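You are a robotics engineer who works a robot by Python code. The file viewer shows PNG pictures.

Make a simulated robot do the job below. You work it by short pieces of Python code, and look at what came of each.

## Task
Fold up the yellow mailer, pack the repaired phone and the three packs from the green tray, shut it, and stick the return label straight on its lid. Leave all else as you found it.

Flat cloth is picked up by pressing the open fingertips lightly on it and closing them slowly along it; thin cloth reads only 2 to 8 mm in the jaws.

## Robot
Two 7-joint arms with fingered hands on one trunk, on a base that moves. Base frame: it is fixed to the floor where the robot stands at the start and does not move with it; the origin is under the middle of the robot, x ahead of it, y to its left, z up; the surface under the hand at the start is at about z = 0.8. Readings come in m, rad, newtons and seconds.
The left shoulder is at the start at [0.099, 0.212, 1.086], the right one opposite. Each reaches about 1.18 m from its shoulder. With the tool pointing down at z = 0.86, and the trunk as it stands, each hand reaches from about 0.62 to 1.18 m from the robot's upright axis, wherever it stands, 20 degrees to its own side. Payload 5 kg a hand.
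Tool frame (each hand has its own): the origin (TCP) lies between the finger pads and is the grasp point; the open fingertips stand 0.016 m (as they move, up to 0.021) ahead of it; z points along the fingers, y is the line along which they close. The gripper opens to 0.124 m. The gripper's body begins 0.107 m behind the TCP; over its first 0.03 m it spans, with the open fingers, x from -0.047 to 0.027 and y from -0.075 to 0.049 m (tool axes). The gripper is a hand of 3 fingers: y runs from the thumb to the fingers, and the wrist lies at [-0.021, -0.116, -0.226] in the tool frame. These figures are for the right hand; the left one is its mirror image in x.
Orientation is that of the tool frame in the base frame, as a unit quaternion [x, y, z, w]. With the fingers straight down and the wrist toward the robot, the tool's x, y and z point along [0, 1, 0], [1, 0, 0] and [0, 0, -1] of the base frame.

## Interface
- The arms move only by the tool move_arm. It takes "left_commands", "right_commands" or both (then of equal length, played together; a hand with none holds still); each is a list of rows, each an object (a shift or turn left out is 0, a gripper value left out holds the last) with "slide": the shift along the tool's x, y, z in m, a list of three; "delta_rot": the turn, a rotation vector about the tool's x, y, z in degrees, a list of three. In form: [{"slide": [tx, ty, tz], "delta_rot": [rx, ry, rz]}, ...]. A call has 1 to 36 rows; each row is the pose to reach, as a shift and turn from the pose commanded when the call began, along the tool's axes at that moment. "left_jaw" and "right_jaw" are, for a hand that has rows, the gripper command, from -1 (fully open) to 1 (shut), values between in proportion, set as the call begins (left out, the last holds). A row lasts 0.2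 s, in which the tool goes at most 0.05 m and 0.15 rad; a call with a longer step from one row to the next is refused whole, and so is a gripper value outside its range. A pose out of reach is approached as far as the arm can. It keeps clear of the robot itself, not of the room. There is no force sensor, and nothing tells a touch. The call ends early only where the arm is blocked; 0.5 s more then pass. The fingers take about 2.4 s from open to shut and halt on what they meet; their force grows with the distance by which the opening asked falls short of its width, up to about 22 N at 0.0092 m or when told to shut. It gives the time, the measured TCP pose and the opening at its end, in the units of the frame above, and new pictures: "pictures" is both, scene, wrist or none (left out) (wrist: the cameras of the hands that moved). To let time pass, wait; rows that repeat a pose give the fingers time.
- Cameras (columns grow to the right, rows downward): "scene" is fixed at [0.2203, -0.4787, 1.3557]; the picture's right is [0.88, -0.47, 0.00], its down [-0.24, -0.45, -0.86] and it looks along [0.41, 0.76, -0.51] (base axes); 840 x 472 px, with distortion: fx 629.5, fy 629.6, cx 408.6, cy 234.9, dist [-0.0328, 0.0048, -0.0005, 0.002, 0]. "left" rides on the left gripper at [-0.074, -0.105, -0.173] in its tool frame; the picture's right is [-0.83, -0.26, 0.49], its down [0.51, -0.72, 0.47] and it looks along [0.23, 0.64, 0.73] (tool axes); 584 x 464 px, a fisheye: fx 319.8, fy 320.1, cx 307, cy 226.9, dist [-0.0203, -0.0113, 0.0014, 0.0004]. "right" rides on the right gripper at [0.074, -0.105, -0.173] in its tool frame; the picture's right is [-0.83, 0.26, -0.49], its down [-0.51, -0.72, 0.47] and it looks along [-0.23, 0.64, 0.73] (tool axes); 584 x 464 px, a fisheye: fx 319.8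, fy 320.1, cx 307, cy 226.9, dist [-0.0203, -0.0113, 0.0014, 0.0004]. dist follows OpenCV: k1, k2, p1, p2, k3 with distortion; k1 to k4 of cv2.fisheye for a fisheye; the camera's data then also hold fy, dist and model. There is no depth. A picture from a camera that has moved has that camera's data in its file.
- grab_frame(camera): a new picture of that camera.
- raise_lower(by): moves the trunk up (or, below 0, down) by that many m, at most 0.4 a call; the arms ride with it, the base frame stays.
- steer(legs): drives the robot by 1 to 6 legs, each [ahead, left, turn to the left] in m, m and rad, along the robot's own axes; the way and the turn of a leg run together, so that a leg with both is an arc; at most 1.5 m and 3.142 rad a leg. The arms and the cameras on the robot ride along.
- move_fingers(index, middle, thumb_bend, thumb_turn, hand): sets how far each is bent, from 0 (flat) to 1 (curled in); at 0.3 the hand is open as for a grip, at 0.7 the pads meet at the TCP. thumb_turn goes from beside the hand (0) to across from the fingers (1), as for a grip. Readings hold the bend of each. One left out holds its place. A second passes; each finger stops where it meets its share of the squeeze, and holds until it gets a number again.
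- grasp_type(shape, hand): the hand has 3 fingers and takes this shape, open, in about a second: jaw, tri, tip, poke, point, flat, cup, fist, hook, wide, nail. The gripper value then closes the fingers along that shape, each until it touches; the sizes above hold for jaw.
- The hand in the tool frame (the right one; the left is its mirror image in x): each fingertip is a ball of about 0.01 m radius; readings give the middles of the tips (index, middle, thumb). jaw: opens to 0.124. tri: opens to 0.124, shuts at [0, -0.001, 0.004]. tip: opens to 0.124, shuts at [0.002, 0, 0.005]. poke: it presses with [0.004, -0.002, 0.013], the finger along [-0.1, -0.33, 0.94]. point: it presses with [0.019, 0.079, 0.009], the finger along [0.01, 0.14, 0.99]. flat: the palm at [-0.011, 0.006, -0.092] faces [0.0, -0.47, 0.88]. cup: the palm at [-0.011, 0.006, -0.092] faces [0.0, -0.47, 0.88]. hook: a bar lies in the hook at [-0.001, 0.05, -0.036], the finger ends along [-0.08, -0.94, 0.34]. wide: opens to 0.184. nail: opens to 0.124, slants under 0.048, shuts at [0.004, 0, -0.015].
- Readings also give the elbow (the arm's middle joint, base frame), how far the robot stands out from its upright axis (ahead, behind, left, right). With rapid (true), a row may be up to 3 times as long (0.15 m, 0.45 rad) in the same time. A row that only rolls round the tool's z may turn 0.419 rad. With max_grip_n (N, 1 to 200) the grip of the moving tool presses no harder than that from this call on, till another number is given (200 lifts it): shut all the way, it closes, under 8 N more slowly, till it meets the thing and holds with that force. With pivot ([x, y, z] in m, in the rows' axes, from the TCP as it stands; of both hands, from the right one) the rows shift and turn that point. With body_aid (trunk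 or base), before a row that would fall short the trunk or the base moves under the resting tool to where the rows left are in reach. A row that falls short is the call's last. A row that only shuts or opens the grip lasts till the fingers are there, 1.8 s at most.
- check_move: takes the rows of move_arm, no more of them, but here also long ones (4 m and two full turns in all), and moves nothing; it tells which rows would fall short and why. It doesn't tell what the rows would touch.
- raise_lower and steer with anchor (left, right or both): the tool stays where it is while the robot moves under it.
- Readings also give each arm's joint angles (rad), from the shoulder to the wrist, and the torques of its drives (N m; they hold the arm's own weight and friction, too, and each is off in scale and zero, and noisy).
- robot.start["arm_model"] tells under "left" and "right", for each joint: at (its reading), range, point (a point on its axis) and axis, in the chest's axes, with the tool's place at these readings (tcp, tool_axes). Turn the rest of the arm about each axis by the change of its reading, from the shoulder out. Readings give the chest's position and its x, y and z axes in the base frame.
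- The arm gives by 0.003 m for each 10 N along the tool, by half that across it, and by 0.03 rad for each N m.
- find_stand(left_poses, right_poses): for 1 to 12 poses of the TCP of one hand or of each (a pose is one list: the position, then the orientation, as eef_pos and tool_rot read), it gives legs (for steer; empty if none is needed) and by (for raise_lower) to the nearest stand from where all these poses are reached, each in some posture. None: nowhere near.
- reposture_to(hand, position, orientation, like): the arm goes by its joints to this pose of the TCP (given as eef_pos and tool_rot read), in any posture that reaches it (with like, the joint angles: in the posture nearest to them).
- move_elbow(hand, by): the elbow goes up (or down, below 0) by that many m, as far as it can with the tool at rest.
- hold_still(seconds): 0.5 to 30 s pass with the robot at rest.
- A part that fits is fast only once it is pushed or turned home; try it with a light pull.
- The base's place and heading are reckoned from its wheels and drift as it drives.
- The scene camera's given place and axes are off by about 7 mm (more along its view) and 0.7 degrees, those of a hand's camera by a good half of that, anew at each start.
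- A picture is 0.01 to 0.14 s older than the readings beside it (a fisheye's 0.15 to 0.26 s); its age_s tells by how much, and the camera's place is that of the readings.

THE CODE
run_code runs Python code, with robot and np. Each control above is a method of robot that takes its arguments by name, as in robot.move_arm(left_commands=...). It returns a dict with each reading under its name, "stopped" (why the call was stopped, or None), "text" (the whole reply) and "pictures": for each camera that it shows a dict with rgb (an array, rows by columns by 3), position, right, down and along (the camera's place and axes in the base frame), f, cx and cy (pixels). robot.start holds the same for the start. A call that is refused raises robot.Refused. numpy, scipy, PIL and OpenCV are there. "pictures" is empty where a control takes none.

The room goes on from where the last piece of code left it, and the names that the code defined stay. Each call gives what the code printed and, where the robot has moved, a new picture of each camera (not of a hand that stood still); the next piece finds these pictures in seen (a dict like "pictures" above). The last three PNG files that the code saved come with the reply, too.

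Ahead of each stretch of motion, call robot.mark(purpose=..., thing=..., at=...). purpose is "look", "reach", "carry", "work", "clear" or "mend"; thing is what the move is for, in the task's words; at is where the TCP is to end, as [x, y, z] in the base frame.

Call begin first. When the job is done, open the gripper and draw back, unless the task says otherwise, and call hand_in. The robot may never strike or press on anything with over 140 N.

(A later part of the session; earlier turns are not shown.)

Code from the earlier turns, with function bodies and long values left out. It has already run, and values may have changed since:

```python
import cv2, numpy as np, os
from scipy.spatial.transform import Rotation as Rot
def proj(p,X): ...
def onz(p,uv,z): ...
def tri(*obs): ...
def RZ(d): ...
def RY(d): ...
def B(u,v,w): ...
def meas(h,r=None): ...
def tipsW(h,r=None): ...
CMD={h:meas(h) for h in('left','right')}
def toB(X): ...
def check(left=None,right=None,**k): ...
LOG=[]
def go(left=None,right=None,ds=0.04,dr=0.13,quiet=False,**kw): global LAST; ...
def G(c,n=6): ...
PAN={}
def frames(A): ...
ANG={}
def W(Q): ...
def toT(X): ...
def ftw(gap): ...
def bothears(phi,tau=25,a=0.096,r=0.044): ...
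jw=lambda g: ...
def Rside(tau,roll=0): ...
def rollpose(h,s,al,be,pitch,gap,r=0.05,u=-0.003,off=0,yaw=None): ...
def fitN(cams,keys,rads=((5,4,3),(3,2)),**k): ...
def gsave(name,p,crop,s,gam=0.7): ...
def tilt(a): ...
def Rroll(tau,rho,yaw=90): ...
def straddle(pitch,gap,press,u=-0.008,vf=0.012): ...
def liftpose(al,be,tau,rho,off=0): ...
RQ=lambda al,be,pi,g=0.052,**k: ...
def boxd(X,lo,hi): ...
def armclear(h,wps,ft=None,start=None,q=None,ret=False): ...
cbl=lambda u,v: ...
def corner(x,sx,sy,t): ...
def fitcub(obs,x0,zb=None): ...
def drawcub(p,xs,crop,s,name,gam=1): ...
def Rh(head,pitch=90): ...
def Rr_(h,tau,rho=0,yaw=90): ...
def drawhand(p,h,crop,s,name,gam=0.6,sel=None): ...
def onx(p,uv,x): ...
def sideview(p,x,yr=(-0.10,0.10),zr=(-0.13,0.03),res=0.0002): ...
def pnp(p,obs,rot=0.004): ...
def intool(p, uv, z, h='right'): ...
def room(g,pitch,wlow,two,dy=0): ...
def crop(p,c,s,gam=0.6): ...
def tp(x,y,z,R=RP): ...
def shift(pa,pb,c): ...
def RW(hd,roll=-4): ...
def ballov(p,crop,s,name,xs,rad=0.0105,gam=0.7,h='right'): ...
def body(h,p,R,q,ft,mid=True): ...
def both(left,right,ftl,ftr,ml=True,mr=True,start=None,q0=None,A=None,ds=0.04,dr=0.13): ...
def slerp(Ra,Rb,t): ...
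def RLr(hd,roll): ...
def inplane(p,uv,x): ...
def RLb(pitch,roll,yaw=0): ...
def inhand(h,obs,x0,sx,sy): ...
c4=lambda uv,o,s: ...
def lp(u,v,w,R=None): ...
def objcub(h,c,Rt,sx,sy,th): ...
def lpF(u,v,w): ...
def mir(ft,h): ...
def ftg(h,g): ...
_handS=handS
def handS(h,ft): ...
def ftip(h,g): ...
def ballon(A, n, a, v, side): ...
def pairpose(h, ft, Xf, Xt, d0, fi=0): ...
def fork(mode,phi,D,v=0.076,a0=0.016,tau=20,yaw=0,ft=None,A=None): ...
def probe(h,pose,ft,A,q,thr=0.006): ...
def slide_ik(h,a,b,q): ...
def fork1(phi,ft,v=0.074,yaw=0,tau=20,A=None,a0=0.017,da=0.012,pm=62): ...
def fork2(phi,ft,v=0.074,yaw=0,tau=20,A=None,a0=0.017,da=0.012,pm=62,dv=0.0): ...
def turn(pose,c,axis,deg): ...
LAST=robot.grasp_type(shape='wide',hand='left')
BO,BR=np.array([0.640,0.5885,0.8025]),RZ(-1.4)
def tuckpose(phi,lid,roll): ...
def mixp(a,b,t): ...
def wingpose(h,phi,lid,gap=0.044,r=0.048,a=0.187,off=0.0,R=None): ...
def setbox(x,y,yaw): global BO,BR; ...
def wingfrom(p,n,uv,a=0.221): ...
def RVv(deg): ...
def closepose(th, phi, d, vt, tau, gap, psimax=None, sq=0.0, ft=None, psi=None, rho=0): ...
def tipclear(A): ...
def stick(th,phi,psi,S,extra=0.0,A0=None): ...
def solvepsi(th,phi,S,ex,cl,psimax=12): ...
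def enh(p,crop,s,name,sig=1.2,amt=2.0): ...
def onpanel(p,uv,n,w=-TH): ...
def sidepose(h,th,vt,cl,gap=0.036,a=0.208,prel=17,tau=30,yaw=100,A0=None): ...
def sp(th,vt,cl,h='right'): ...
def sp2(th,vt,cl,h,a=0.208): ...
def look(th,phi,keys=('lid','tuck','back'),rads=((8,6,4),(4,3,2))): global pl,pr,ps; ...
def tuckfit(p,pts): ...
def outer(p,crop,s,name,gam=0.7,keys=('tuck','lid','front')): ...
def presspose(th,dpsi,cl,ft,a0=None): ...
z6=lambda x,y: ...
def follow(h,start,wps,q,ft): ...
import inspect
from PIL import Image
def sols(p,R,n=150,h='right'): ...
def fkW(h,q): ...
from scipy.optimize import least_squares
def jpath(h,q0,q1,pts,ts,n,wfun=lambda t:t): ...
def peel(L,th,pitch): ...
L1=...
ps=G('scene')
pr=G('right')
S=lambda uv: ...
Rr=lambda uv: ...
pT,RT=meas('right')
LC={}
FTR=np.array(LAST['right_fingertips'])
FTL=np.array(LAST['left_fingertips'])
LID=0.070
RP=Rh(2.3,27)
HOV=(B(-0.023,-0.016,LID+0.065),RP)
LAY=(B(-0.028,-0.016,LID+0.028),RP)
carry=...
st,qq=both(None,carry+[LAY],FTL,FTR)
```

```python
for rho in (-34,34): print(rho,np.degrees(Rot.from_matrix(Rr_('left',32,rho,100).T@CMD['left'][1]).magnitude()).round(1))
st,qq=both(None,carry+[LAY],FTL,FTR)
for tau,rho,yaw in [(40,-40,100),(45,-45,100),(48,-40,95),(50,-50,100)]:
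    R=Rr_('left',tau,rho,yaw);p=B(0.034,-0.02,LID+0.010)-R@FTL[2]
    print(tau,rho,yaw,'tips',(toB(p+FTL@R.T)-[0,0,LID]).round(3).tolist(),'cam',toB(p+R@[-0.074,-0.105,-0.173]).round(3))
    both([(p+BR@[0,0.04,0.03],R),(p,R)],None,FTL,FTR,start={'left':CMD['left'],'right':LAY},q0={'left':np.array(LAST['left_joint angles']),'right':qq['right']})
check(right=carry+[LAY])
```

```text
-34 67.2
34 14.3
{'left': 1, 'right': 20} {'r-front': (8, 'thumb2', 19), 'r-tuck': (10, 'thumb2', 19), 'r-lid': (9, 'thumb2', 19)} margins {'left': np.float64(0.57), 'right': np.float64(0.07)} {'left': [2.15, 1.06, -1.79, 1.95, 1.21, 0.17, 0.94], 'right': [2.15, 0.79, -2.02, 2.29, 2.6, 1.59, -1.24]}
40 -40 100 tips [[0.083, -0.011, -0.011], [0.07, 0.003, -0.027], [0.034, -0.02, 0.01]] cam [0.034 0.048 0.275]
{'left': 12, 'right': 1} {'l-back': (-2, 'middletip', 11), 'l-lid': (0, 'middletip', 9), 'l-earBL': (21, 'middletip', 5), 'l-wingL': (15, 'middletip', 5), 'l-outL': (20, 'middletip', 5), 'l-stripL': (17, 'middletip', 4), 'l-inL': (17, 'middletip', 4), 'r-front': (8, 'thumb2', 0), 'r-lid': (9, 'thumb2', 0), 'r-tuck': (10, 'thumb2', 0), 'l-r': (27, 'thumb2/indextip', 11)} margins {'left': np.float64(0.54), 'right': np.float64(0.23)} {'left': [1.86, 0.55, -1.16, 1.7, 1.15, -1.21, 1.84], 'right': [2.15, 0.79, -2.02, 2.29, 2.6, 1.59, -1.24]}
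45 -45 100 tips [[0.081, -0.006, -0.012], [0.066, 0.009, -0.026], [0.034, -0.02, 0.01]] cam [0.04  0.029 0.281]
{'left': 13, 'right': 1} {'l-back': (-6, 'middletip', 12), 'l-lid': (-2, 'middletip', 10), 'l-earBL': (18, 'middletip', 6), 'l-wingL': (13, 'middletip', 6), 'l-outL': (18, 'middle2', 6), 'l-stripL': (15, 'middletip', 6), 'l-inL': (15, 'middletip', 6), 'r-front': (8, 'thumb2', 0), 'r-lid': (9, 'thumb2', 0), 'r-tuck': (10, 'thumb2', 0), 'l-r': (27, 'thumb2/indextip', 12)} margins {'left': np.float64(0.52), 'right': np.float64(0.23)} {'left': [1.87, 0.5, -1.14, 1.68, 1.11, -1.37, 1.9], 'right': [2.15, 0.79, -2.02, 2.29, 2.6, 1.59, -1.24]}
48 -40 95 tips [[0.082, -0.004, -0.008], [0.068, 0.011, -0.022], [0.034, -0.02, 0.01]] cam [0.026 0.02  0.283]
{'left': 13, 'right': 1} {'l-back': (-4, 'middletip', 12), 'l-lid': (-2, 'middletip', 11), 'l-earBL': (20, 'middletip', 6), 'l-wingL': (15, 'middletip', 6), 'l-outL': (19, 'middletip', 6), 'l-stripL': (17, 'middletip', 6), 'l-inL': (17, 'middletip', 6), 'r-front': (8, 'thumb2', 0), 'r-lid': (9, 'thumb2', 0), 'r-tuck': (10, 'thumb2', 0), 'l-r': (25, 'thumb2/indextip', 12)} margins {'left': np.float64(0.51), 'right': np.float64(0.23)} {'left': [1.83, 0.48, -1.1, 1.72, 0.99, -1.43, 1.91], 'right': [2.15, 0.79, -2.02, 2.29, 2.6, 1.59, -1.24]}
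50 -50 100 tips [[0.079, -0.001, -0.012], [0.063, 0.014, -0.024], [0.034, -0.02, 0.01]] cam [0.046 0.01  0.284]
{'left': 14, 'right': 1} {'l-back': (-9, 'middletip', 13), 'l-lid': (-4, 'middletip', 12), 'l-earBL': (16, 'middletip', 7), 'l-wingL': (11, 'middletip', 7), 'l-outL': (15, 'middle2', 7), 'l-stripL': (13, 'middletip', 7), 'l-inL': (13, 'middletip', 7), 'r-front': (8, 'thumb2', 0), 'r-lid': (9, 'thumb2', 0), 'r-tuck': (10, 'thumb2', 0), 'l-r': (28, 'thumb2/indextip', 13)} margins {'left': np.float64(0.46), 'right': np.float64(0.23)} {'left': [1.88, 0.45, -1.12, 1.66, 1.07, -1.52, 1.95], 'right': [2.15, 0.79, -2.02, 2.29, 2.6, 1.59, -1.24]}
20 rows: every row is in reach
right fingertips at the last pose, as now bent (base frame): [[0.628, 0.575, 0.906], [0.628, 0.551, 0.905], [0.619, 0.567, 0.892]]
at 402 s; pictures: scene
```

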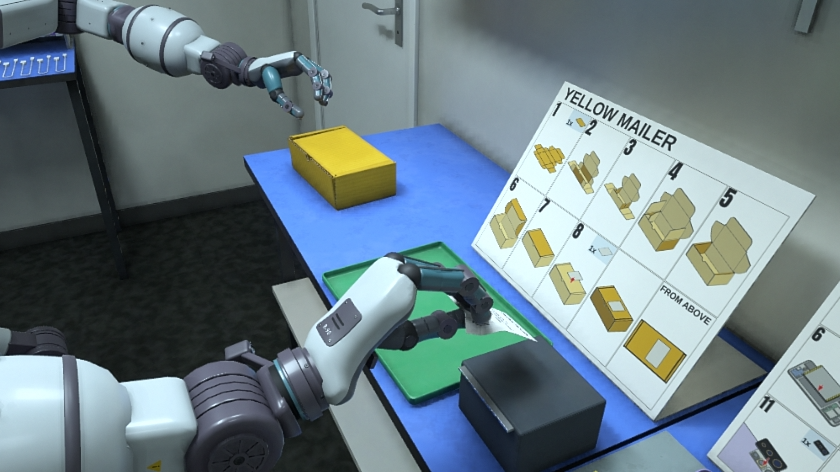

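```python
for tau,rho,yaw in [(40,35,100),(45,35,100),(50,35,100),(50,45,95),(55,35,90)]:
    R=Rr_('left',tau,rho,yaw);p=B(0.034,-0.02,LID+0.010)-R@FTL[2]
    print(tau,rho,yaw,'tips',(toB(p+FTL@R.T)-[0,0,LID]).round(3).tolist(),'cam',toB(p+R@[-0.074,-0.105,-0.173]).round(3))
    both([(p+BR@[0,0.04,0.03],R),(p,R)],None,FTL,FTR,start={'left':CMD['left'],'right':LAY},q0={'left':np.array(LAST['left_joint angles']),'right':qq['right']})
ps=G('scene',10);pl=G('left',10)
def ov(p,crop,s,name,polys,gam=0.8):
    x0,y0,x1,y1=crop
    im=(255*(np.asarray(p['rgb'],float)[y0:y1,x0:x1]/255)**gam).clip(0,255).astype(np.uint8)
    im=cv2.resize(im,None,fx=s,fy=s,interpolation=cv2.INTER_CUBIC)
    for P_,col in polys:
        P_=np.array(P_);X=np.concatenate([np.linspace(a,b,12) for a,b in zip(P_,np.roll(P_,-1,0))])
        uv=(proj(p,X)-[x0,y0]+0.5)*s
        cv2.polylines(im,[(uv*16).astype(np.int32)],True,col,1,cv2.LINE_AA,4)
    Image.fromarray(im).save(name)
def rectB(u0,u1,v0,v1,w): return W([[u0,v0,w],[u1,v0,w],[u1,v1,w],[u0,v1,w]])
polys=[(rectB(-0.058,0.062,-0.0975,0.0975,LID),(255,0,0)),(rectB(-0.044,0.046,-0.05,0.01,LID),(0,255,255)),(rectB(-0.06,0.062,-0.107,0.107,-0.002),(255,0,255))]
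ov(ps,(270,110,420,220),9,'s.png',polys);ov(pl,(250,250,500,460),5,'l.png',polys)
```

```text
40 35 100 tips [[0.067, -0.051, 0.039], [0.084, -0.041, 0.023], [0.034, -0.02, 0.01]] cam [-0.049  0.121  0.206]
{'left': 6, 'right': 1} {'l-back': (17, 'thumbtip', 5), 'l-lid': (1, 'thumbtip', 5), 'l-wingL': (29, 'thumbtip', 0), 'l-outL': (24, 'thumbtip', 0), 'l-stripL': (24, 'thumbtip', 0), 'l-inL': (25, 'thumbtip', 0), 'r-front': (8, 'thumb2', 0), 'r-lid': (9, 'thumb2', 0), 'r-tuck': (10, 'thumb2', 0), 'l-r': (27, 'thumb2/indextip', 5)} margins {'left': np.float64(0.28), 'right': np.float64(0.23)} {'left': [2.46, 0.55, -2.2, 1.61, 0.99, 0.33, 1.43], 'right': [2.15, 0.79, -2.02, 2.29, 2.6, 1.59, -1.24]}
45 35 100 tips [[0.067, -0.053, 0.037], [0.084, -0.042, 0.022], [0.034, -0.02, 0.01]] cam [-0.051  0.11   0.216]
{'left': 6, 'right': 1} {'l-back': (17, 'thumbtip', 5), 'l-lid': (1, 'thumbtip', 5), 'l-wingL': (28, 'thumbtip', 0), 'l-outL': (24, 'thumbtip', 0), 'l-stripL': (24, 'thumbtip', 0), 'l-inL': (25, 'thumbtip', 0), 'r-front': (8, 'thumb2', 0), 'r-lid': (9, 'thumb2', 0), 'r-tuck': (10, 'thumb2', 0), 'l-r': (26, 'thumb2/indextip', 5)} margins {'left': np.float64(0.21), 'right': np.float64(0.23)} {'left': [2.53, 0.51, -2.26, 1.62, 0.98, 0.29, 1.45], 'right': [2.15, 0.79, -2.02, 2.29, 2.6, 1.59, -1.24]}
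50 35 100 tips [[0.067, -0.055, 0.034], [0.084, -0.043, 0.02], [0.034, -0.02, 0.01]] cam [-0.053  0.098  0.226]
{'left': 6, 'right': 1} {'l-back': (17, 'thumbtip', 5), 'l-lid': (1, 'thumbtip', 5), 'l-wingL': (28, 'thumbtip', 0), 'l-outL': (24, 'thumbtip', 0), 'l-stripL': (24, 'thumbtip', 0), 'l-inL': (25, 'thumbtip', 0), 'r-front': (8, 'thumb2', 0), 'r-lid': (9, 'thumb2', 0), 'r-tuck': (10, 'thumb2', 0), 'l-r': (25, 'thumb2/indextip', 5)} margins {'left': np.float64(0.14), 'right': np.float64(0.23)} {'left': [2.6, 0.46, -2.33, 1.62, 0.98, 0.26, 1.47], 'right': [2.15, 0.79, -2.02, 2.29, 2.6, 1.59, -1.24]}
50 45 95 tips [[0.062, -0.056, 0.038], [0.081, -0.045, 0.026], [0.034, -0.02, 0.01]] cam [-0.063  0.104  0.214]
{'left': 6, 'right': 1} {'l-back': (17, 'thumbtip', 5), 'l-lid': (1, 'thumbtip', 5), 'l-wingL': (28, 'thumbtip', 0), 'l-outL': (24, 'thumbtip', 0), 'l-stripL': (24, 'thumbtip', 0), 'l-inL': (25, 'thumbtip', 0), 'r-front': (8, 'thumb2', 0), 'r-lid': (9, 'thumb2', 0), 'r-tuck': (10, 'thumb2', 0), 'l-r': (25, 'thumb2/indextip', 5)} margins {'left': np.float64(0.23), 'right': np.float64(0.23)} {'left': [2.54, 0.51, -2.24, 1.64, 0.94, 0.24, 1.34], 'right': [2.15, 0.79, -2.02, 2.29, 2.6, 1.59, -1.24]}
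55 35 90 tips [[0.072, -0.051, 0.032], [0.087, -0.035, 0.019], [0.034, -0.02, 0.01]] cam [-0.072  0.068  0.234]
{'left': 6, 'right': 1} {'l-back': (17, 'thumbtip', 5), 'l-lid': (1, 'thumbtip', 5), 'l-wingL': (28, 'thumbtip', 0), 'l-outL': (24, 'thumbtip', 0), 'l-stripL': (24, 'thumbtip', 0), 'l-inL': (25, 'thumbtip', 0), 'r-front': (8, 'thumb2', 0), 'r-lid': (9, 'thumb2', 0), 'r-tuck': (10, 'thumb2', 0), 'l-r': (20, 'thumb2/indextip', 5)} margins {'left': np.float64(0.59), 'right': np.float64(0.23)} {'left': [2.29, 0.63, -1.82, 1.73, 1.19, -0.3, 1.02], 'right': [2.15, 0.79, -2.02, 2.29, 2.6, 1.59, -1.24]}
at 402 s; pictures: s.png, l.png
```

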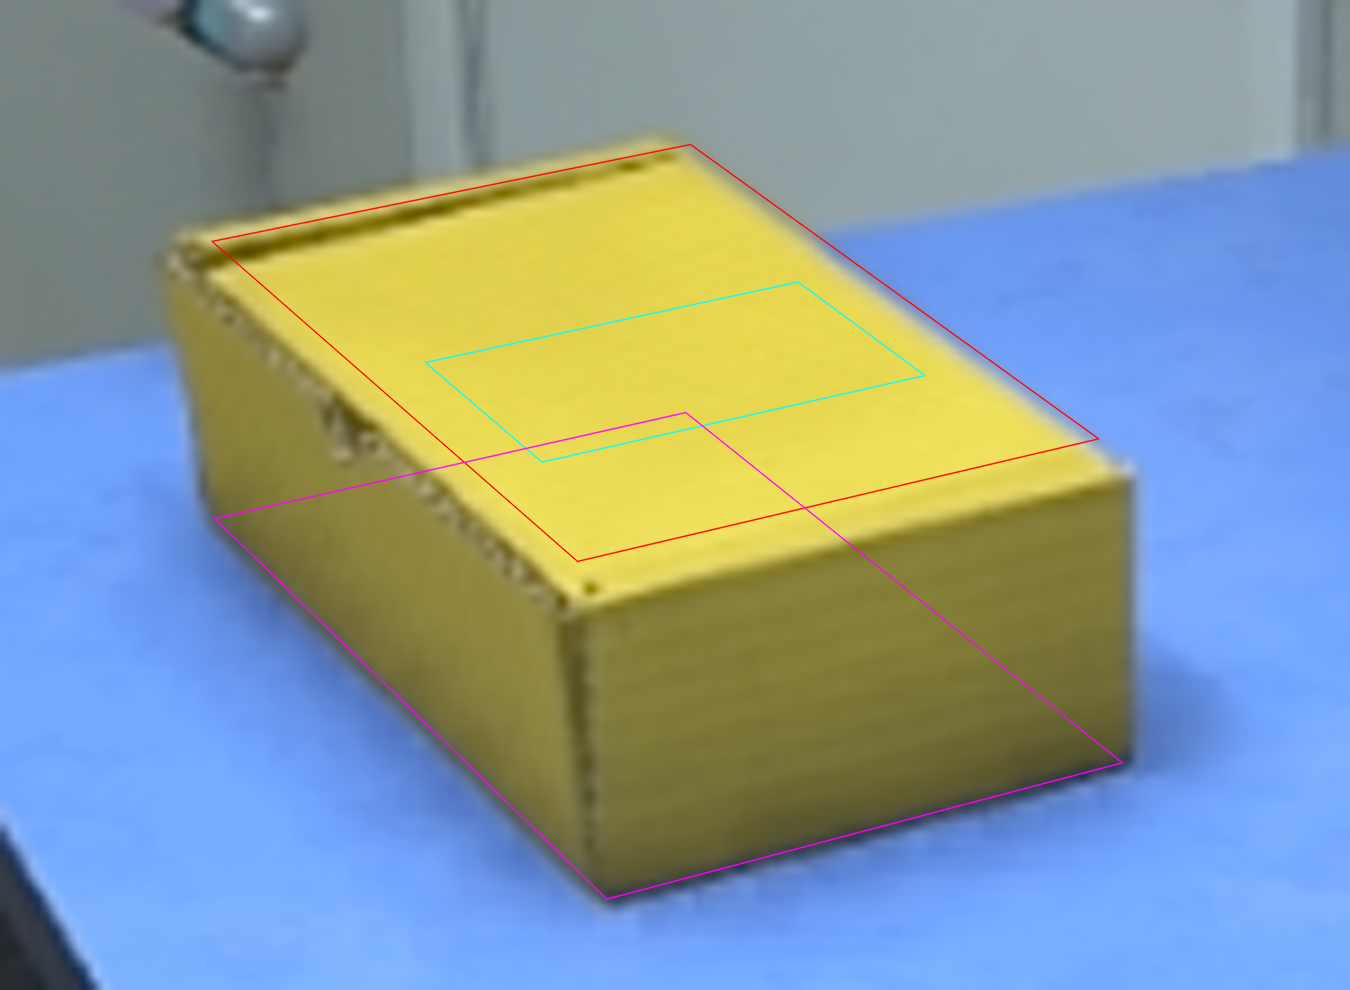

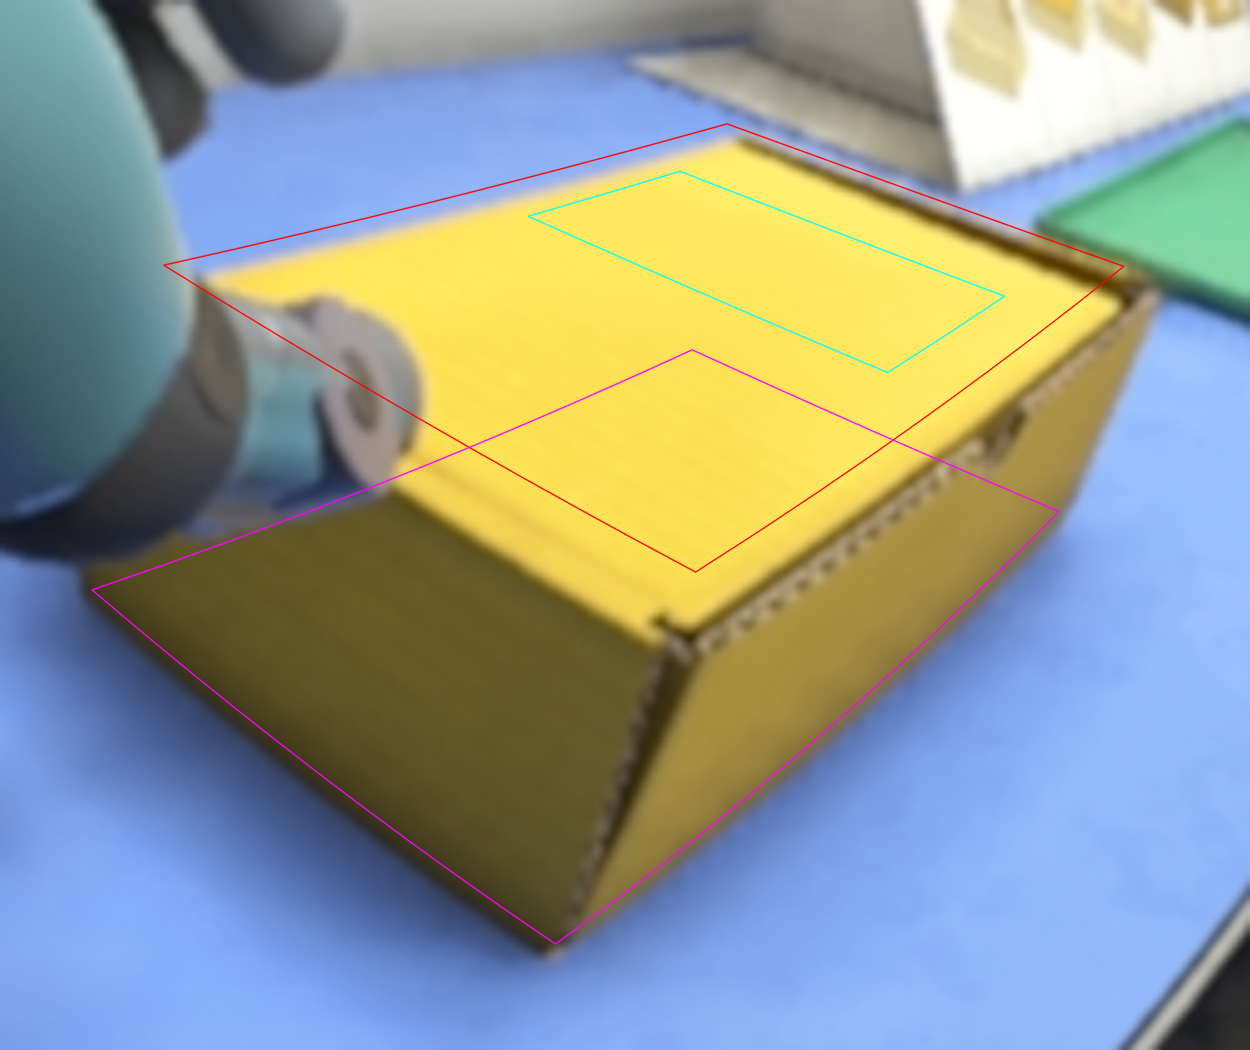

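```python
S=lambda uv:np.array(uv)/9-0.5+[270,110]
Lc=lambda uv:np.array(uv)/5-0.5+[250,250]
for n,a,b in [('FL',(203,272),(682,628)),('FR',(572,588),(1121,303)),('BR',(1103,457),(733,142)),('botFL',(203,497),(550,962)),('botFR',(610,905),(1066,520))]:
    X,res=tri((ps,S(a)),(pl,Lc(b)));print(n,toB(X).round(4),res)
for w in (0.064,0.066,0.068,0.070):
    print(w,'left',toB(onz(pl,Lc([(682,628),(1121,303),(733,142),(240,268)]),0.8025+w))[:,:2].round(4).tolist(),'scene',toB(onz(ps,S([(203,272),(572,588),(1103,457),(683,163)]),0.8025+w))[:,:2].round(4).tolist())
print({k:(v['out'].min(0).round(4).tolist(),v['out'].max(0).round(4).tolist()) for k,v in PAN.items() if k in('lid','base','back')})
F=frames(ANG);Rp,t=F['lid'];print((np.c_[PAN['lid']['out'][:,:2],np.zeros(len(PAN['lid']['out']))]@Rp.T+t).round(4))
# last lid press readings
for r in LOG[-9:-5]: print(r['clock'],toB(tipsW('right',r)).round(4).tolist())
```

```text
FL [-0.0598  0.0999  0.062 ] [array([0., 0.]), array([-0., -0.])]
FR [-0.0596 -0.0954  0.0625] [array([-0.5,  0.5]), array([-0.6, -0.9])]
BR [ 0.061  -0.1001  0.0657] [array([-0.3,  0.6]), array([-0.3, -0.9])]
botFL [-0.0617  0.1124  0.0007] [array([-0.6,  0.4]), array([-1. , -1.5])]
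botFR [-0.0613 -0.1085 -0.0035] [array([-0.6,  0.5]), array([-0.7, -0.9])]
0.064 left [[-0.0611, 0.1027], [-0.0622, -0.0887], [0.0613, -0.1022], [0.0643, 0.0757]] scene [[-0.0614, 0.0953], [-0.0591, -0.0968], [0.0648, -0.0946], [0.0618, 0.1014]]
0.066 left [[-0.0624, 0.1054], [-0.0635, -0.0831], [0.0581, -0.0963], [0.061, 0.0788]] scene [[-0.0631, 0.0906], [-0.0607, -0.1007], [0.0627, -0.0985], [0.0597, 0.0967]]
0.068 left [[-0.0637, 0.1081], [-0.0648, -0.0774], [0.0549, -0.0904], [0.0578, 0.0819]] scene [[-0.0648, 0.086], [-0.0624, -0.1045], [0.0605, -0.1023], [0.0575, 0.0921]]
0.07 left [[-0.065, 0.1108], [-0.066, -0.0717], [0.0517, -0.0845], [0.0545, 0.085]] scene [[-0.0664, 0.0813], [-0.0641, -0.1084], [0.0583, -0.1062], [0.0553, 0.0874]]
{'base': ([-0.0615, -0.1085], [0.0615, 0.1085]), 'back': ([0.0615, -0.106], [0.13, 0.106]), 'lid': ([0.13, -0.0975], [0.25, 0.0975])}
[[ 0.0597 -0.0975  0.0663]
 [-0.0603 -0.0975  0.0642]
 [-0.0603  0.0975  0.0642]
 [ 0.0597  0.0975  0.0663]]
388.3 [[-0.0156, 0.0078, 0.1147], [-0.0062, -0.0121, 0.1027], [-0.0692, 0.0043, 0.0913]]
389.5 [[-0.01, 0.0077, 0.0944], [-0.0073, -0.0122, 0.0788], [-0.0821, 0.0056, 0.0832]]
390.5 [[-0.0091, 0.0075, 0.0932], [-0.0075, -0.013, 0.0777], [-0.0812, 0.0053, 0.0819]]
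391.7 [[-0.0102, 0.0075, 0.1082], [-0.0112, -0.0125, 0.0932], [-0.0823, 0.0054, 0.0971]]
at 402 s; pictures: none, as the robot has not moved
```

```python
RP=Rh(3.3,27)
HOV=(B(-0.021,-0.016,0.128),RP)
carry=[(np.array([0.535,0.03,0.972]),Rh(0,23)),(np.array([0.575,0.20,0.975]),Rh(1,24)),(np.array([0.612,0.40,0.965]),Rh(2.5,26)),(B(-0.021,-0.06,0.143),RP,0.035),(HOV[0],RP,0.02)]
both(None,carry,FTL,FTR);check(right=carry)
robot.mark(purpose='carry',thing='return label',at=HOV[0].tolist())
go(right=carry)
print(LAST['right_fingertips'])
ps=G('scene',10);pl=G('left',10);pr=G('right',8)
LID=0.066
polys=[(rectB(-0.060,0.062,-0.0975,0.0975,0.065),(255,0,0)),(rectB(-0.044,0.046,-0.05,0.01,LID),(0,255,255))]
ov(ps,(250,80,420,220),8,'s.png',polys);ov(pl,(280,200,530,420),5,'l.png',polys);ov(pr,(140,220,420,420),5,'r.png',polys)
```

```text
{'left': 1, 'right': 21} {} margins {'left': np.float64(0.57), 'right': np.float64(0.14)} {'left': [2.15, 1.06, -1.79, 1.95, 1.21, 0.17, 0.94], 'right': [2.19, 0.81, -1.98, 2.3, 2.65, 1.54, -1.26]}
21 rows: every row is in reach
right fingertips at the last pose, as now bent (base frame): [[0.635, 0.576, 0.936], [0.635, 0.552, 0.935], [0.626, 0.567, 0.922]]
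t 406.9 stopped: None
right tcp [0.6274 0.5667 0.9294] B [-0.0208 -0.0163  0.1269] err mm [ 0.2 -0.3 -1.1] rot err deg [-0.02  0.11 -0.18] gap 0.0 bend [0.7, 0.71, 0.7, 1.0]
   tipsB [[-0.0134, -0.0086, 0.1317], [-0.0133, -0.0321, 0.1307], [-0.0222, -0.0158, 0.1191]] q [2.173, 0.815, -1.955, 2.307, 2.658, 1.539, -1.278] tau [33.01, 3.23, 13.91, 1.77, -1.44, 0.19, -0.14] elbow [0.3271, 0.1106, 1.0603]
[[0.0076, 0.0077, 0.0045], [-0.0159, 0.0067, 0.0047], [0.0005, -0.0076, 0.0023]]
at 407 s; pictures: scene, right, s.png, l.png, r.png
```

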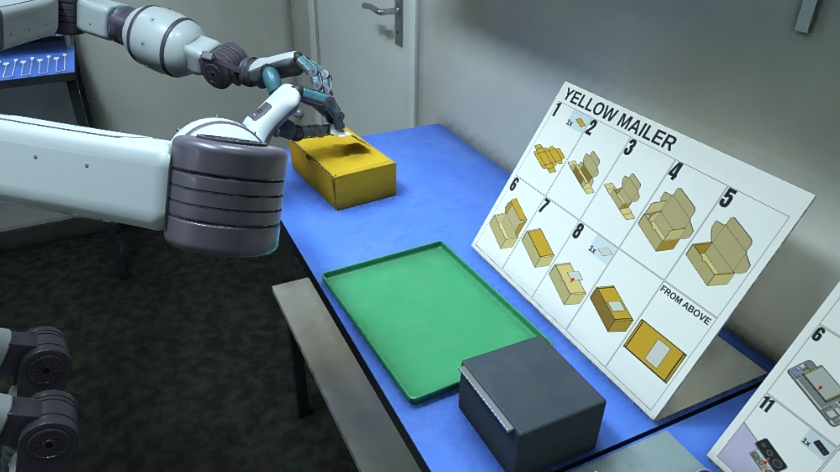

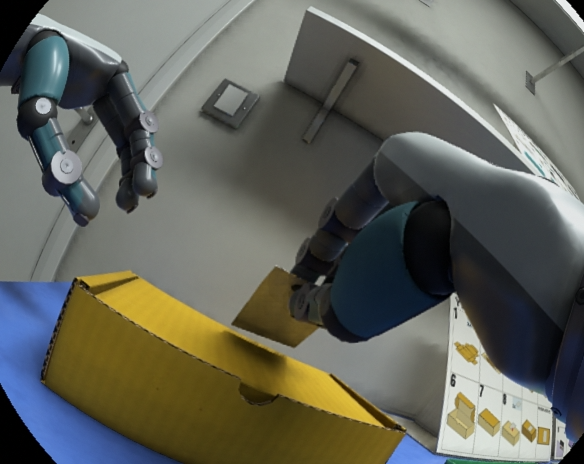

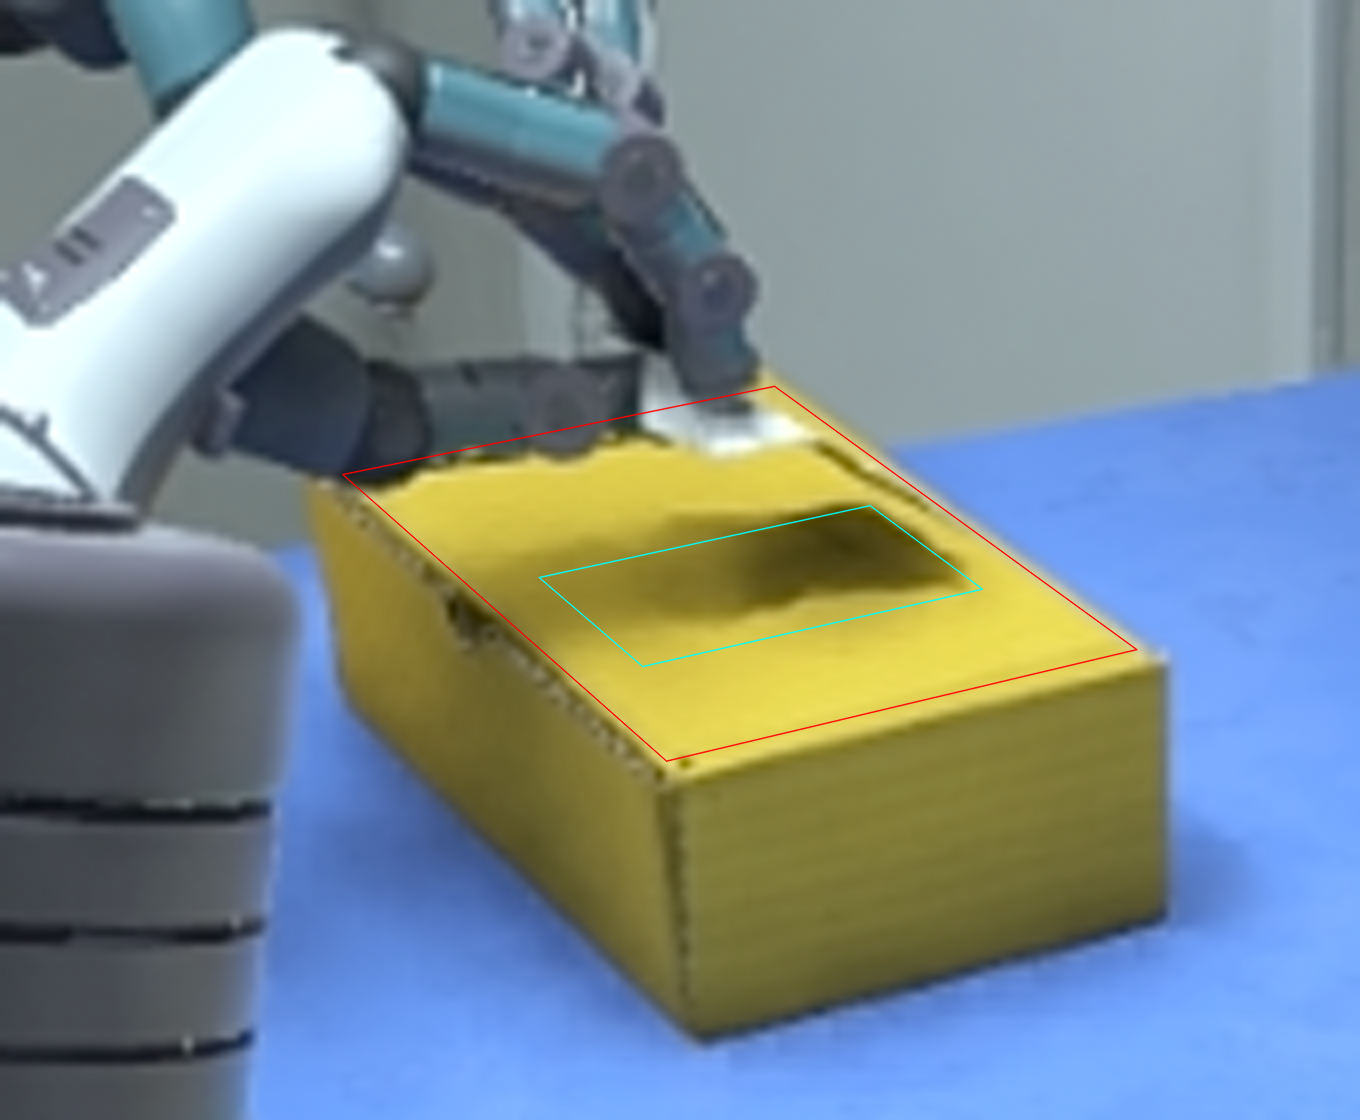

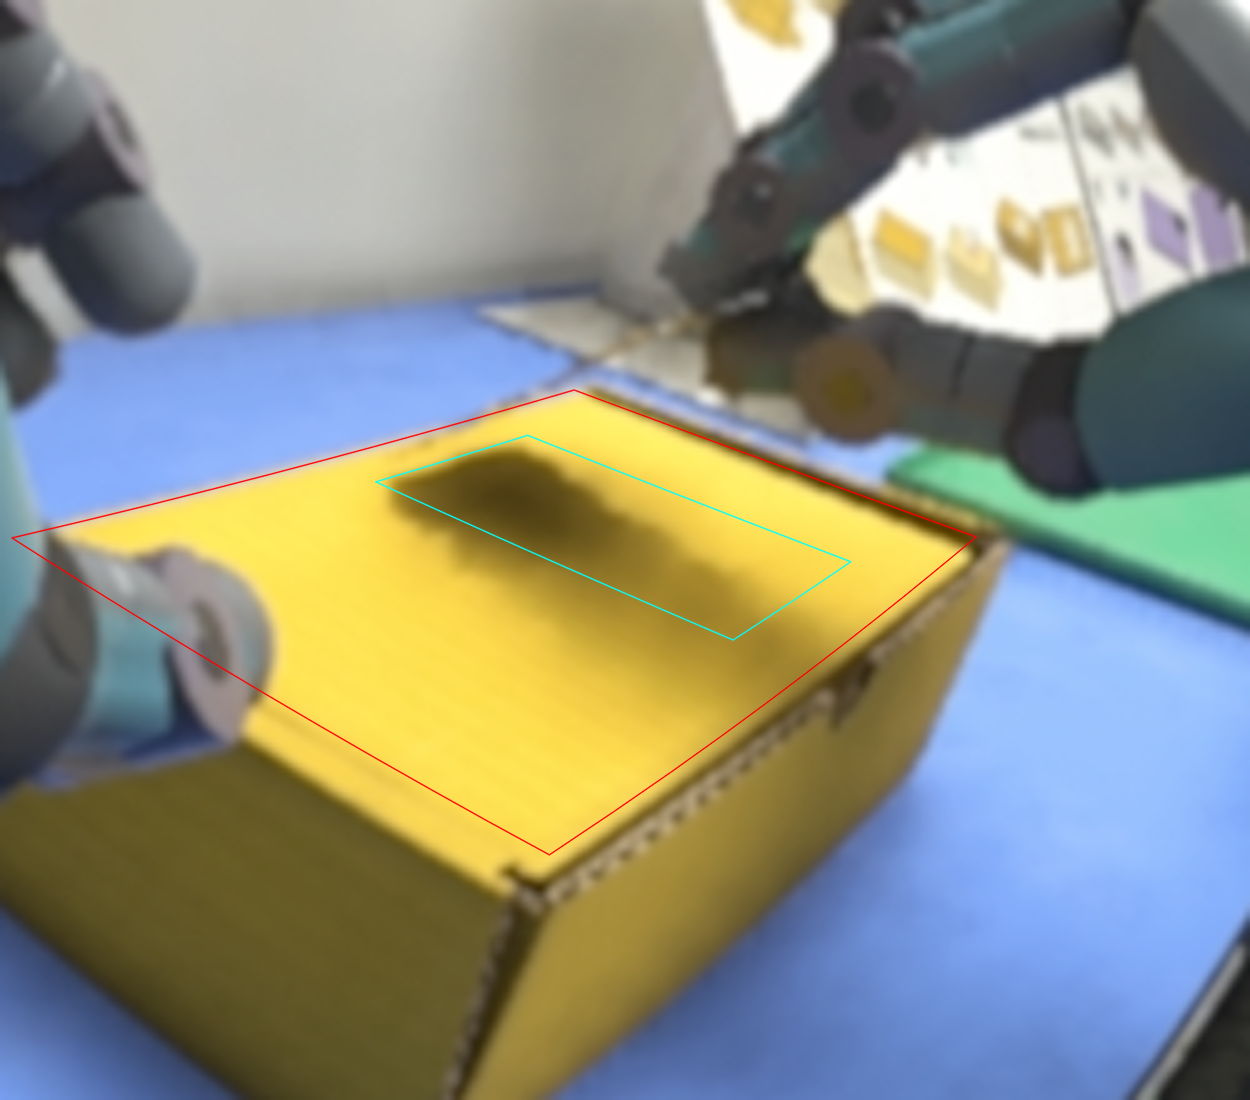

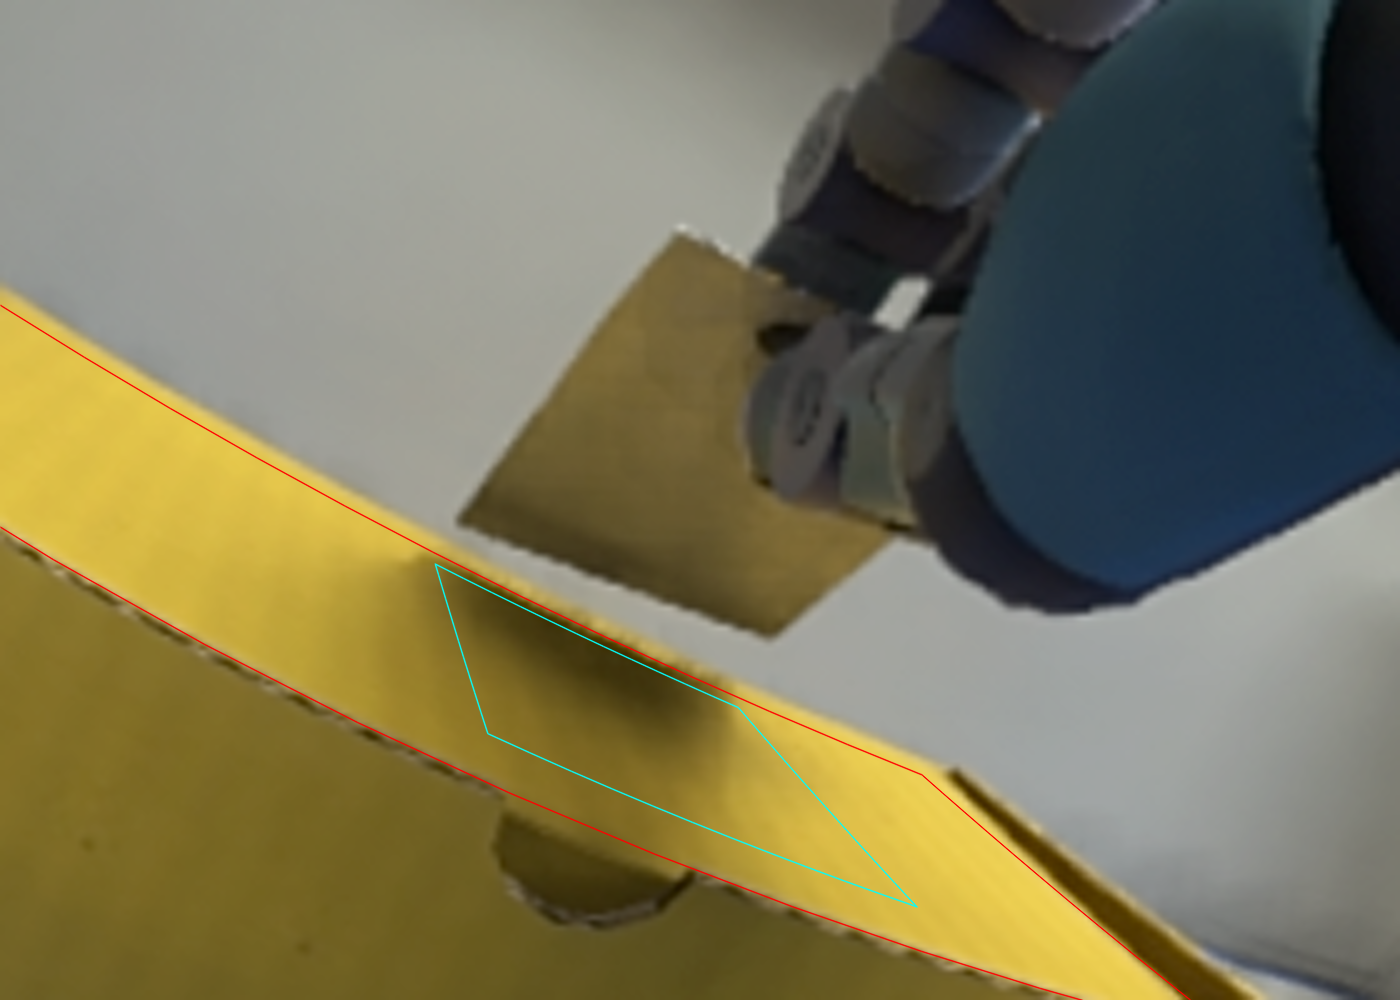

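```python
Rc=lambda uv:np.array(uv,float)/5-0.5+[140,220];Lc=lambda uv:np.array(uv,float)/5-0.5+[280,200];S=lambda uv:np.array(uv,float)/8-0.5+[250,80]
def lab(x,s,t):
    R=BR@RZ(x[3])@RY(x[4])@Rot.from_euler('x',x[5],degrees=True).as_matrix()
    s=np.atleast_1d(s);t=np.broadcast_to(t,s.shape)
    return B(*x[:3])+np.c_[-s,t,0*s]@R.T
def dline(p,A,Bp,uv):
    P_=proj(p,np.linspace(A,Bp,200));d=np.linalg.norm(P_-uv,axis=1);j=min(max(d.argmin(),1),198);t=P_[j+1]-P_[j-1];t/=np.linalg.norm(t);return t[0]*(uv-P_[j])[1]-t[1]*(uv-P_[j])[0]
hw=0.0307
def res(x):
    FL,FR=lab(x,0,hw)[0],lab(x,0,-hw)[0];L2,R2=lab(x,0.09,hw)[0],lab(x,0.09,-hw)[0]
    r=list(proj(pr,FL)[0]-Rc((457,521)))+list(proj(pr,FR)[0]-Rc((773,637)))
    r+=[dline(pr,FL,L2,Rc(u)) for u in [(530,420),(600,327)]]+[dline(pr,FR,R2,Rc(u)) for u in [(835,586),(890,541)]]
    r+=[0.5*dline(pl,FL,L2,Lc(u)) for u in [(430,443),(505,405),(575,371)]]
    r+=[0.5*dline(ps,FR,R2,S(u)) for u in [(915,503),(870,470)]]
    return np.array(r)
f=least_squares(res,[0.045,-0.02,0.082,0,35,0],x_scale=[.001]*3+[1]*3);print(f.x.round(4),f.fun.round(2))
print(np.sqrt(np.diag(np.linalg.inv(f.jac.T@f.jac))).round(4)*0.5)
print(toB(lab(f.x,[0,0,0.092,0.092],[hw,-hw,-hw,hw])).round(4))
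pT,RT=meas('right');print('from before',toB(np.array([pT+RT@LC[k] for k in('FL','FR','NL')])).round(4))
```

```text
[ 0.0402 -0.0182  0.0783 -1.5965 41.8018 -8.1302] [-1.36  0.02  0.75 -0.33  0.14 -0.27 -0.37 -0.34 -0.03  0.19  0.6  -0.38 -0.31]
[0.0017 0.0004 0.0004 0.7998 1.6736 0.5878]
[[ 0.0382  0.0123  0.075 ]
 [ 0.0423 -0.0486  0.0815]
 [-0.0263 -0.0467  0.1428]
 [-0.0304  0.0142  0.1363]]
from before [[ 0.0433  0.0103  0.0794]
 [ 0.0463 -0.051   0.0826]
 [-0.0262  0.0139  0.1325]]
at 407 s; pictures: none, as the robot has not moved
```

```python
cp=np.array(LAST['chest position']);cR=np.array(LAST['chest axes']).T
ax=BR@RY(38)@np.array([1,0,0.])
def Rlay(extra): return RZ(1.2)@RVv(extra)@Rot.from_rotvec(np.radians(6)*ax).as_matrix()@RP
T1=(B(-0.0165,-0.0185,0.121),Rlay(0),0.01);T2=(B(-0.017,-0.0185,0.114),Rlay(0),0.007);T3=(B(-0.0235,-0.0187,0.104),Rlay(1.5),0.007);LAY=(B(-0.029,-0.019,0.0955),Rlay(3),0.007)
for T in (T1,T2,T3,LAY): print(toB(np.array([T[0]+T[1]@(RT.T@(X-pT)) for X in lab(f.x,[0,0],[hw,-hw])])).round(4).tolist())
RLt=Rr_('left',45,35,96);FTL=np.array(LAST['left_fingertips']);FTR=np.array(LAST['right_fingertips'])
lt=lambda u,v,w,R=None,s=0.04:(B(u,v,w)-(RLt if R is None else R)@FTL[2],RLt if R is None else R,s)
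print(toB(tipsW('left')[2]))
Rm=mixp(CMD['left'],(CMD['left'][0],RLt),0.6)[1]
LW=[lt(0.020,0.065,0.114,Rm,0.025),lt(0.035,0.005,0.106,None,0.025),lt(0.035,-0.016,0.096,None,0.02),lt(0.035,-0.02,0.087,None,0.01)]
both(LW,[T1,T2,T3,LAY],FTL,FTR);check(left=LW,right=[T1,T2,T3,LAY])
```

```text
[[0.0438, 0.0119, 0.0716], [0.0454, -0.0495, 0.0731]]
[[0.0433, 0.0119, 0.0646], [0.0449, -0.0495, 0.0661]]
[[0.0355, 0.0117, 0.0531], [0.0371, -0.0497, 0.0545]]
[[0.0286, 0.0113, 0.043], [0.0303, -0.05, 0.0444]]
[-0.0228  0.141   0.1003]
{'left': 10, 'right': 7} {'l-back': (20, 'thumbtip', 9), 'l-lid': (8, 'thumbtip', 9), 'l-outL': (27, 'thumbtip', 0), 'l-stripL': (27, 'thumbtip', 0), 'l-inL': (28, 'thumbtip', 1), 'r-front': (8, 'thumb2', 6), 'r-lid': (8, 'thumb2', 6), 'r-tuck': (8, 'thumb2', 6), 'l-r': (26, 'thumb2/indextip', 9)} margins {'left': np.float64(0.31), 'right': np.float64(0.18)} {'left': [2.5, 0.56, -2.18, 1.66, 1.08, 0.17, 1.34], 'right': [2.11, 0.8, -1.94, 2.3, 2.68, 1.6, -1.22]}
10 rows: every row is in reach
left fingertips at the last pose, as now bent (base frame): [[0.72, 0.535, 0.915], [0.735, 0.547, 0.9], [0.682, 0.564, 0.888]]
right fingertips at the last pose, as now bent (base frame): [[0.627, 0.572, 0.902], [0.627, 0.548, 0.9], [0.618, 0.565, 0.89]]
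at 407 s; pictures: scene
```

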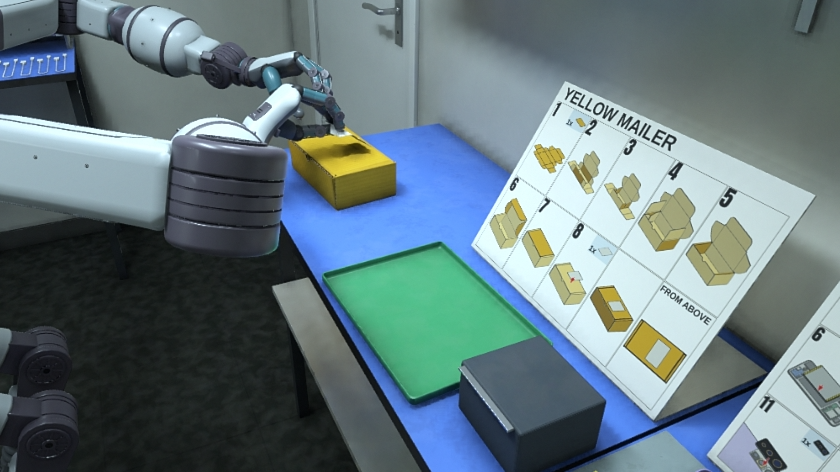

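```python
robot.mark(purpose='carry',thing='return label',at=LAY[0].tolist())
r0=LAST
go(left=LW,right=[T1,T2,T3,LAY])
print(LAST['right_fingertips'],LAST['left_fingertips'])
def look(lcrop=(200,170,520,464),rcrop=(140,220,420,420),scrop=(250,80,420,220)):
    global ps,pl,pr
    ps=G('scene',10);pl=G('left',8);pr=G('right',8)
    polys=[(rectB(-0.060,0.062,-0.0975,0.0975,0.065),(255,0,0)),(rectB(-0.045,0.047,-0.0507,0.0107,LID),(0,255,255))]
    ov(ps,scrop,8,'s.png',polys);ov(pl,lcrop,4,'l.png',polys);ov(pr,rcrop,4,'r.png',polys)
look()
```

```text
t 410.1 stopped: None
left tcp [0.7059 0.5524 0.9007] B [ 0.0571 -0.0337  0.0982] err mm [ 0.9 -2.6 -2.7] rot err deg [ 0.17 -0.15  0.04] gap 0.0328 bend [0.6, 0.59, 0.6, 1.0]
   tipsB [[0.071, -0.0534, 0.1112], [0.0875, -0.0415, 0.0961], [0.0358, -0.0226, 0.0843]] q [2.478, 0.562, -2.155, 1.663, 1.049, 0.15, 1.353] tau [28.94, -1.57, 30.36, -3.45, 0.18, 1.37, -0.14] elbow [0.3795, 1.0893, 1.1827]
right tcp [0.6188 0.5628 0.8976] B [-0.0296 -0.0199  0.0951] err mm [-0.5 -0.9 -0.4] rot err deg [-0.04 -0.05  0.  ] gap 0.0 bend [0.7, 0.71, 0.7, 1.0]
   tipsB [[-0.0216, -0.0129, 0.1001], [-0.0226, -0.0362, 0.0973], [-0.0313, -0.0187, 0.0874]] q [2.105, 0.801, -1.939, 2.302, 2.672, 1.6, -1.218] tau [33.32, 4.92, 13.93, 2.5, -1.48, 0.14, -0.07] elbow [0.3313, 0.114, 1.0414]
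[[0.0076, 0.0077, 0.0045], [-0.0159, 0.0067, 0.0047], [0.0005, -0.0076, 0.0023]] [[-0.0089, 0.0257, 0.0036], [0.0164, 0.0264, 0.0048], [0.0003, -0.0275, 0.0036]]
at 410 s; pictures: scene, right, left, s.png, l.png, r.png
```

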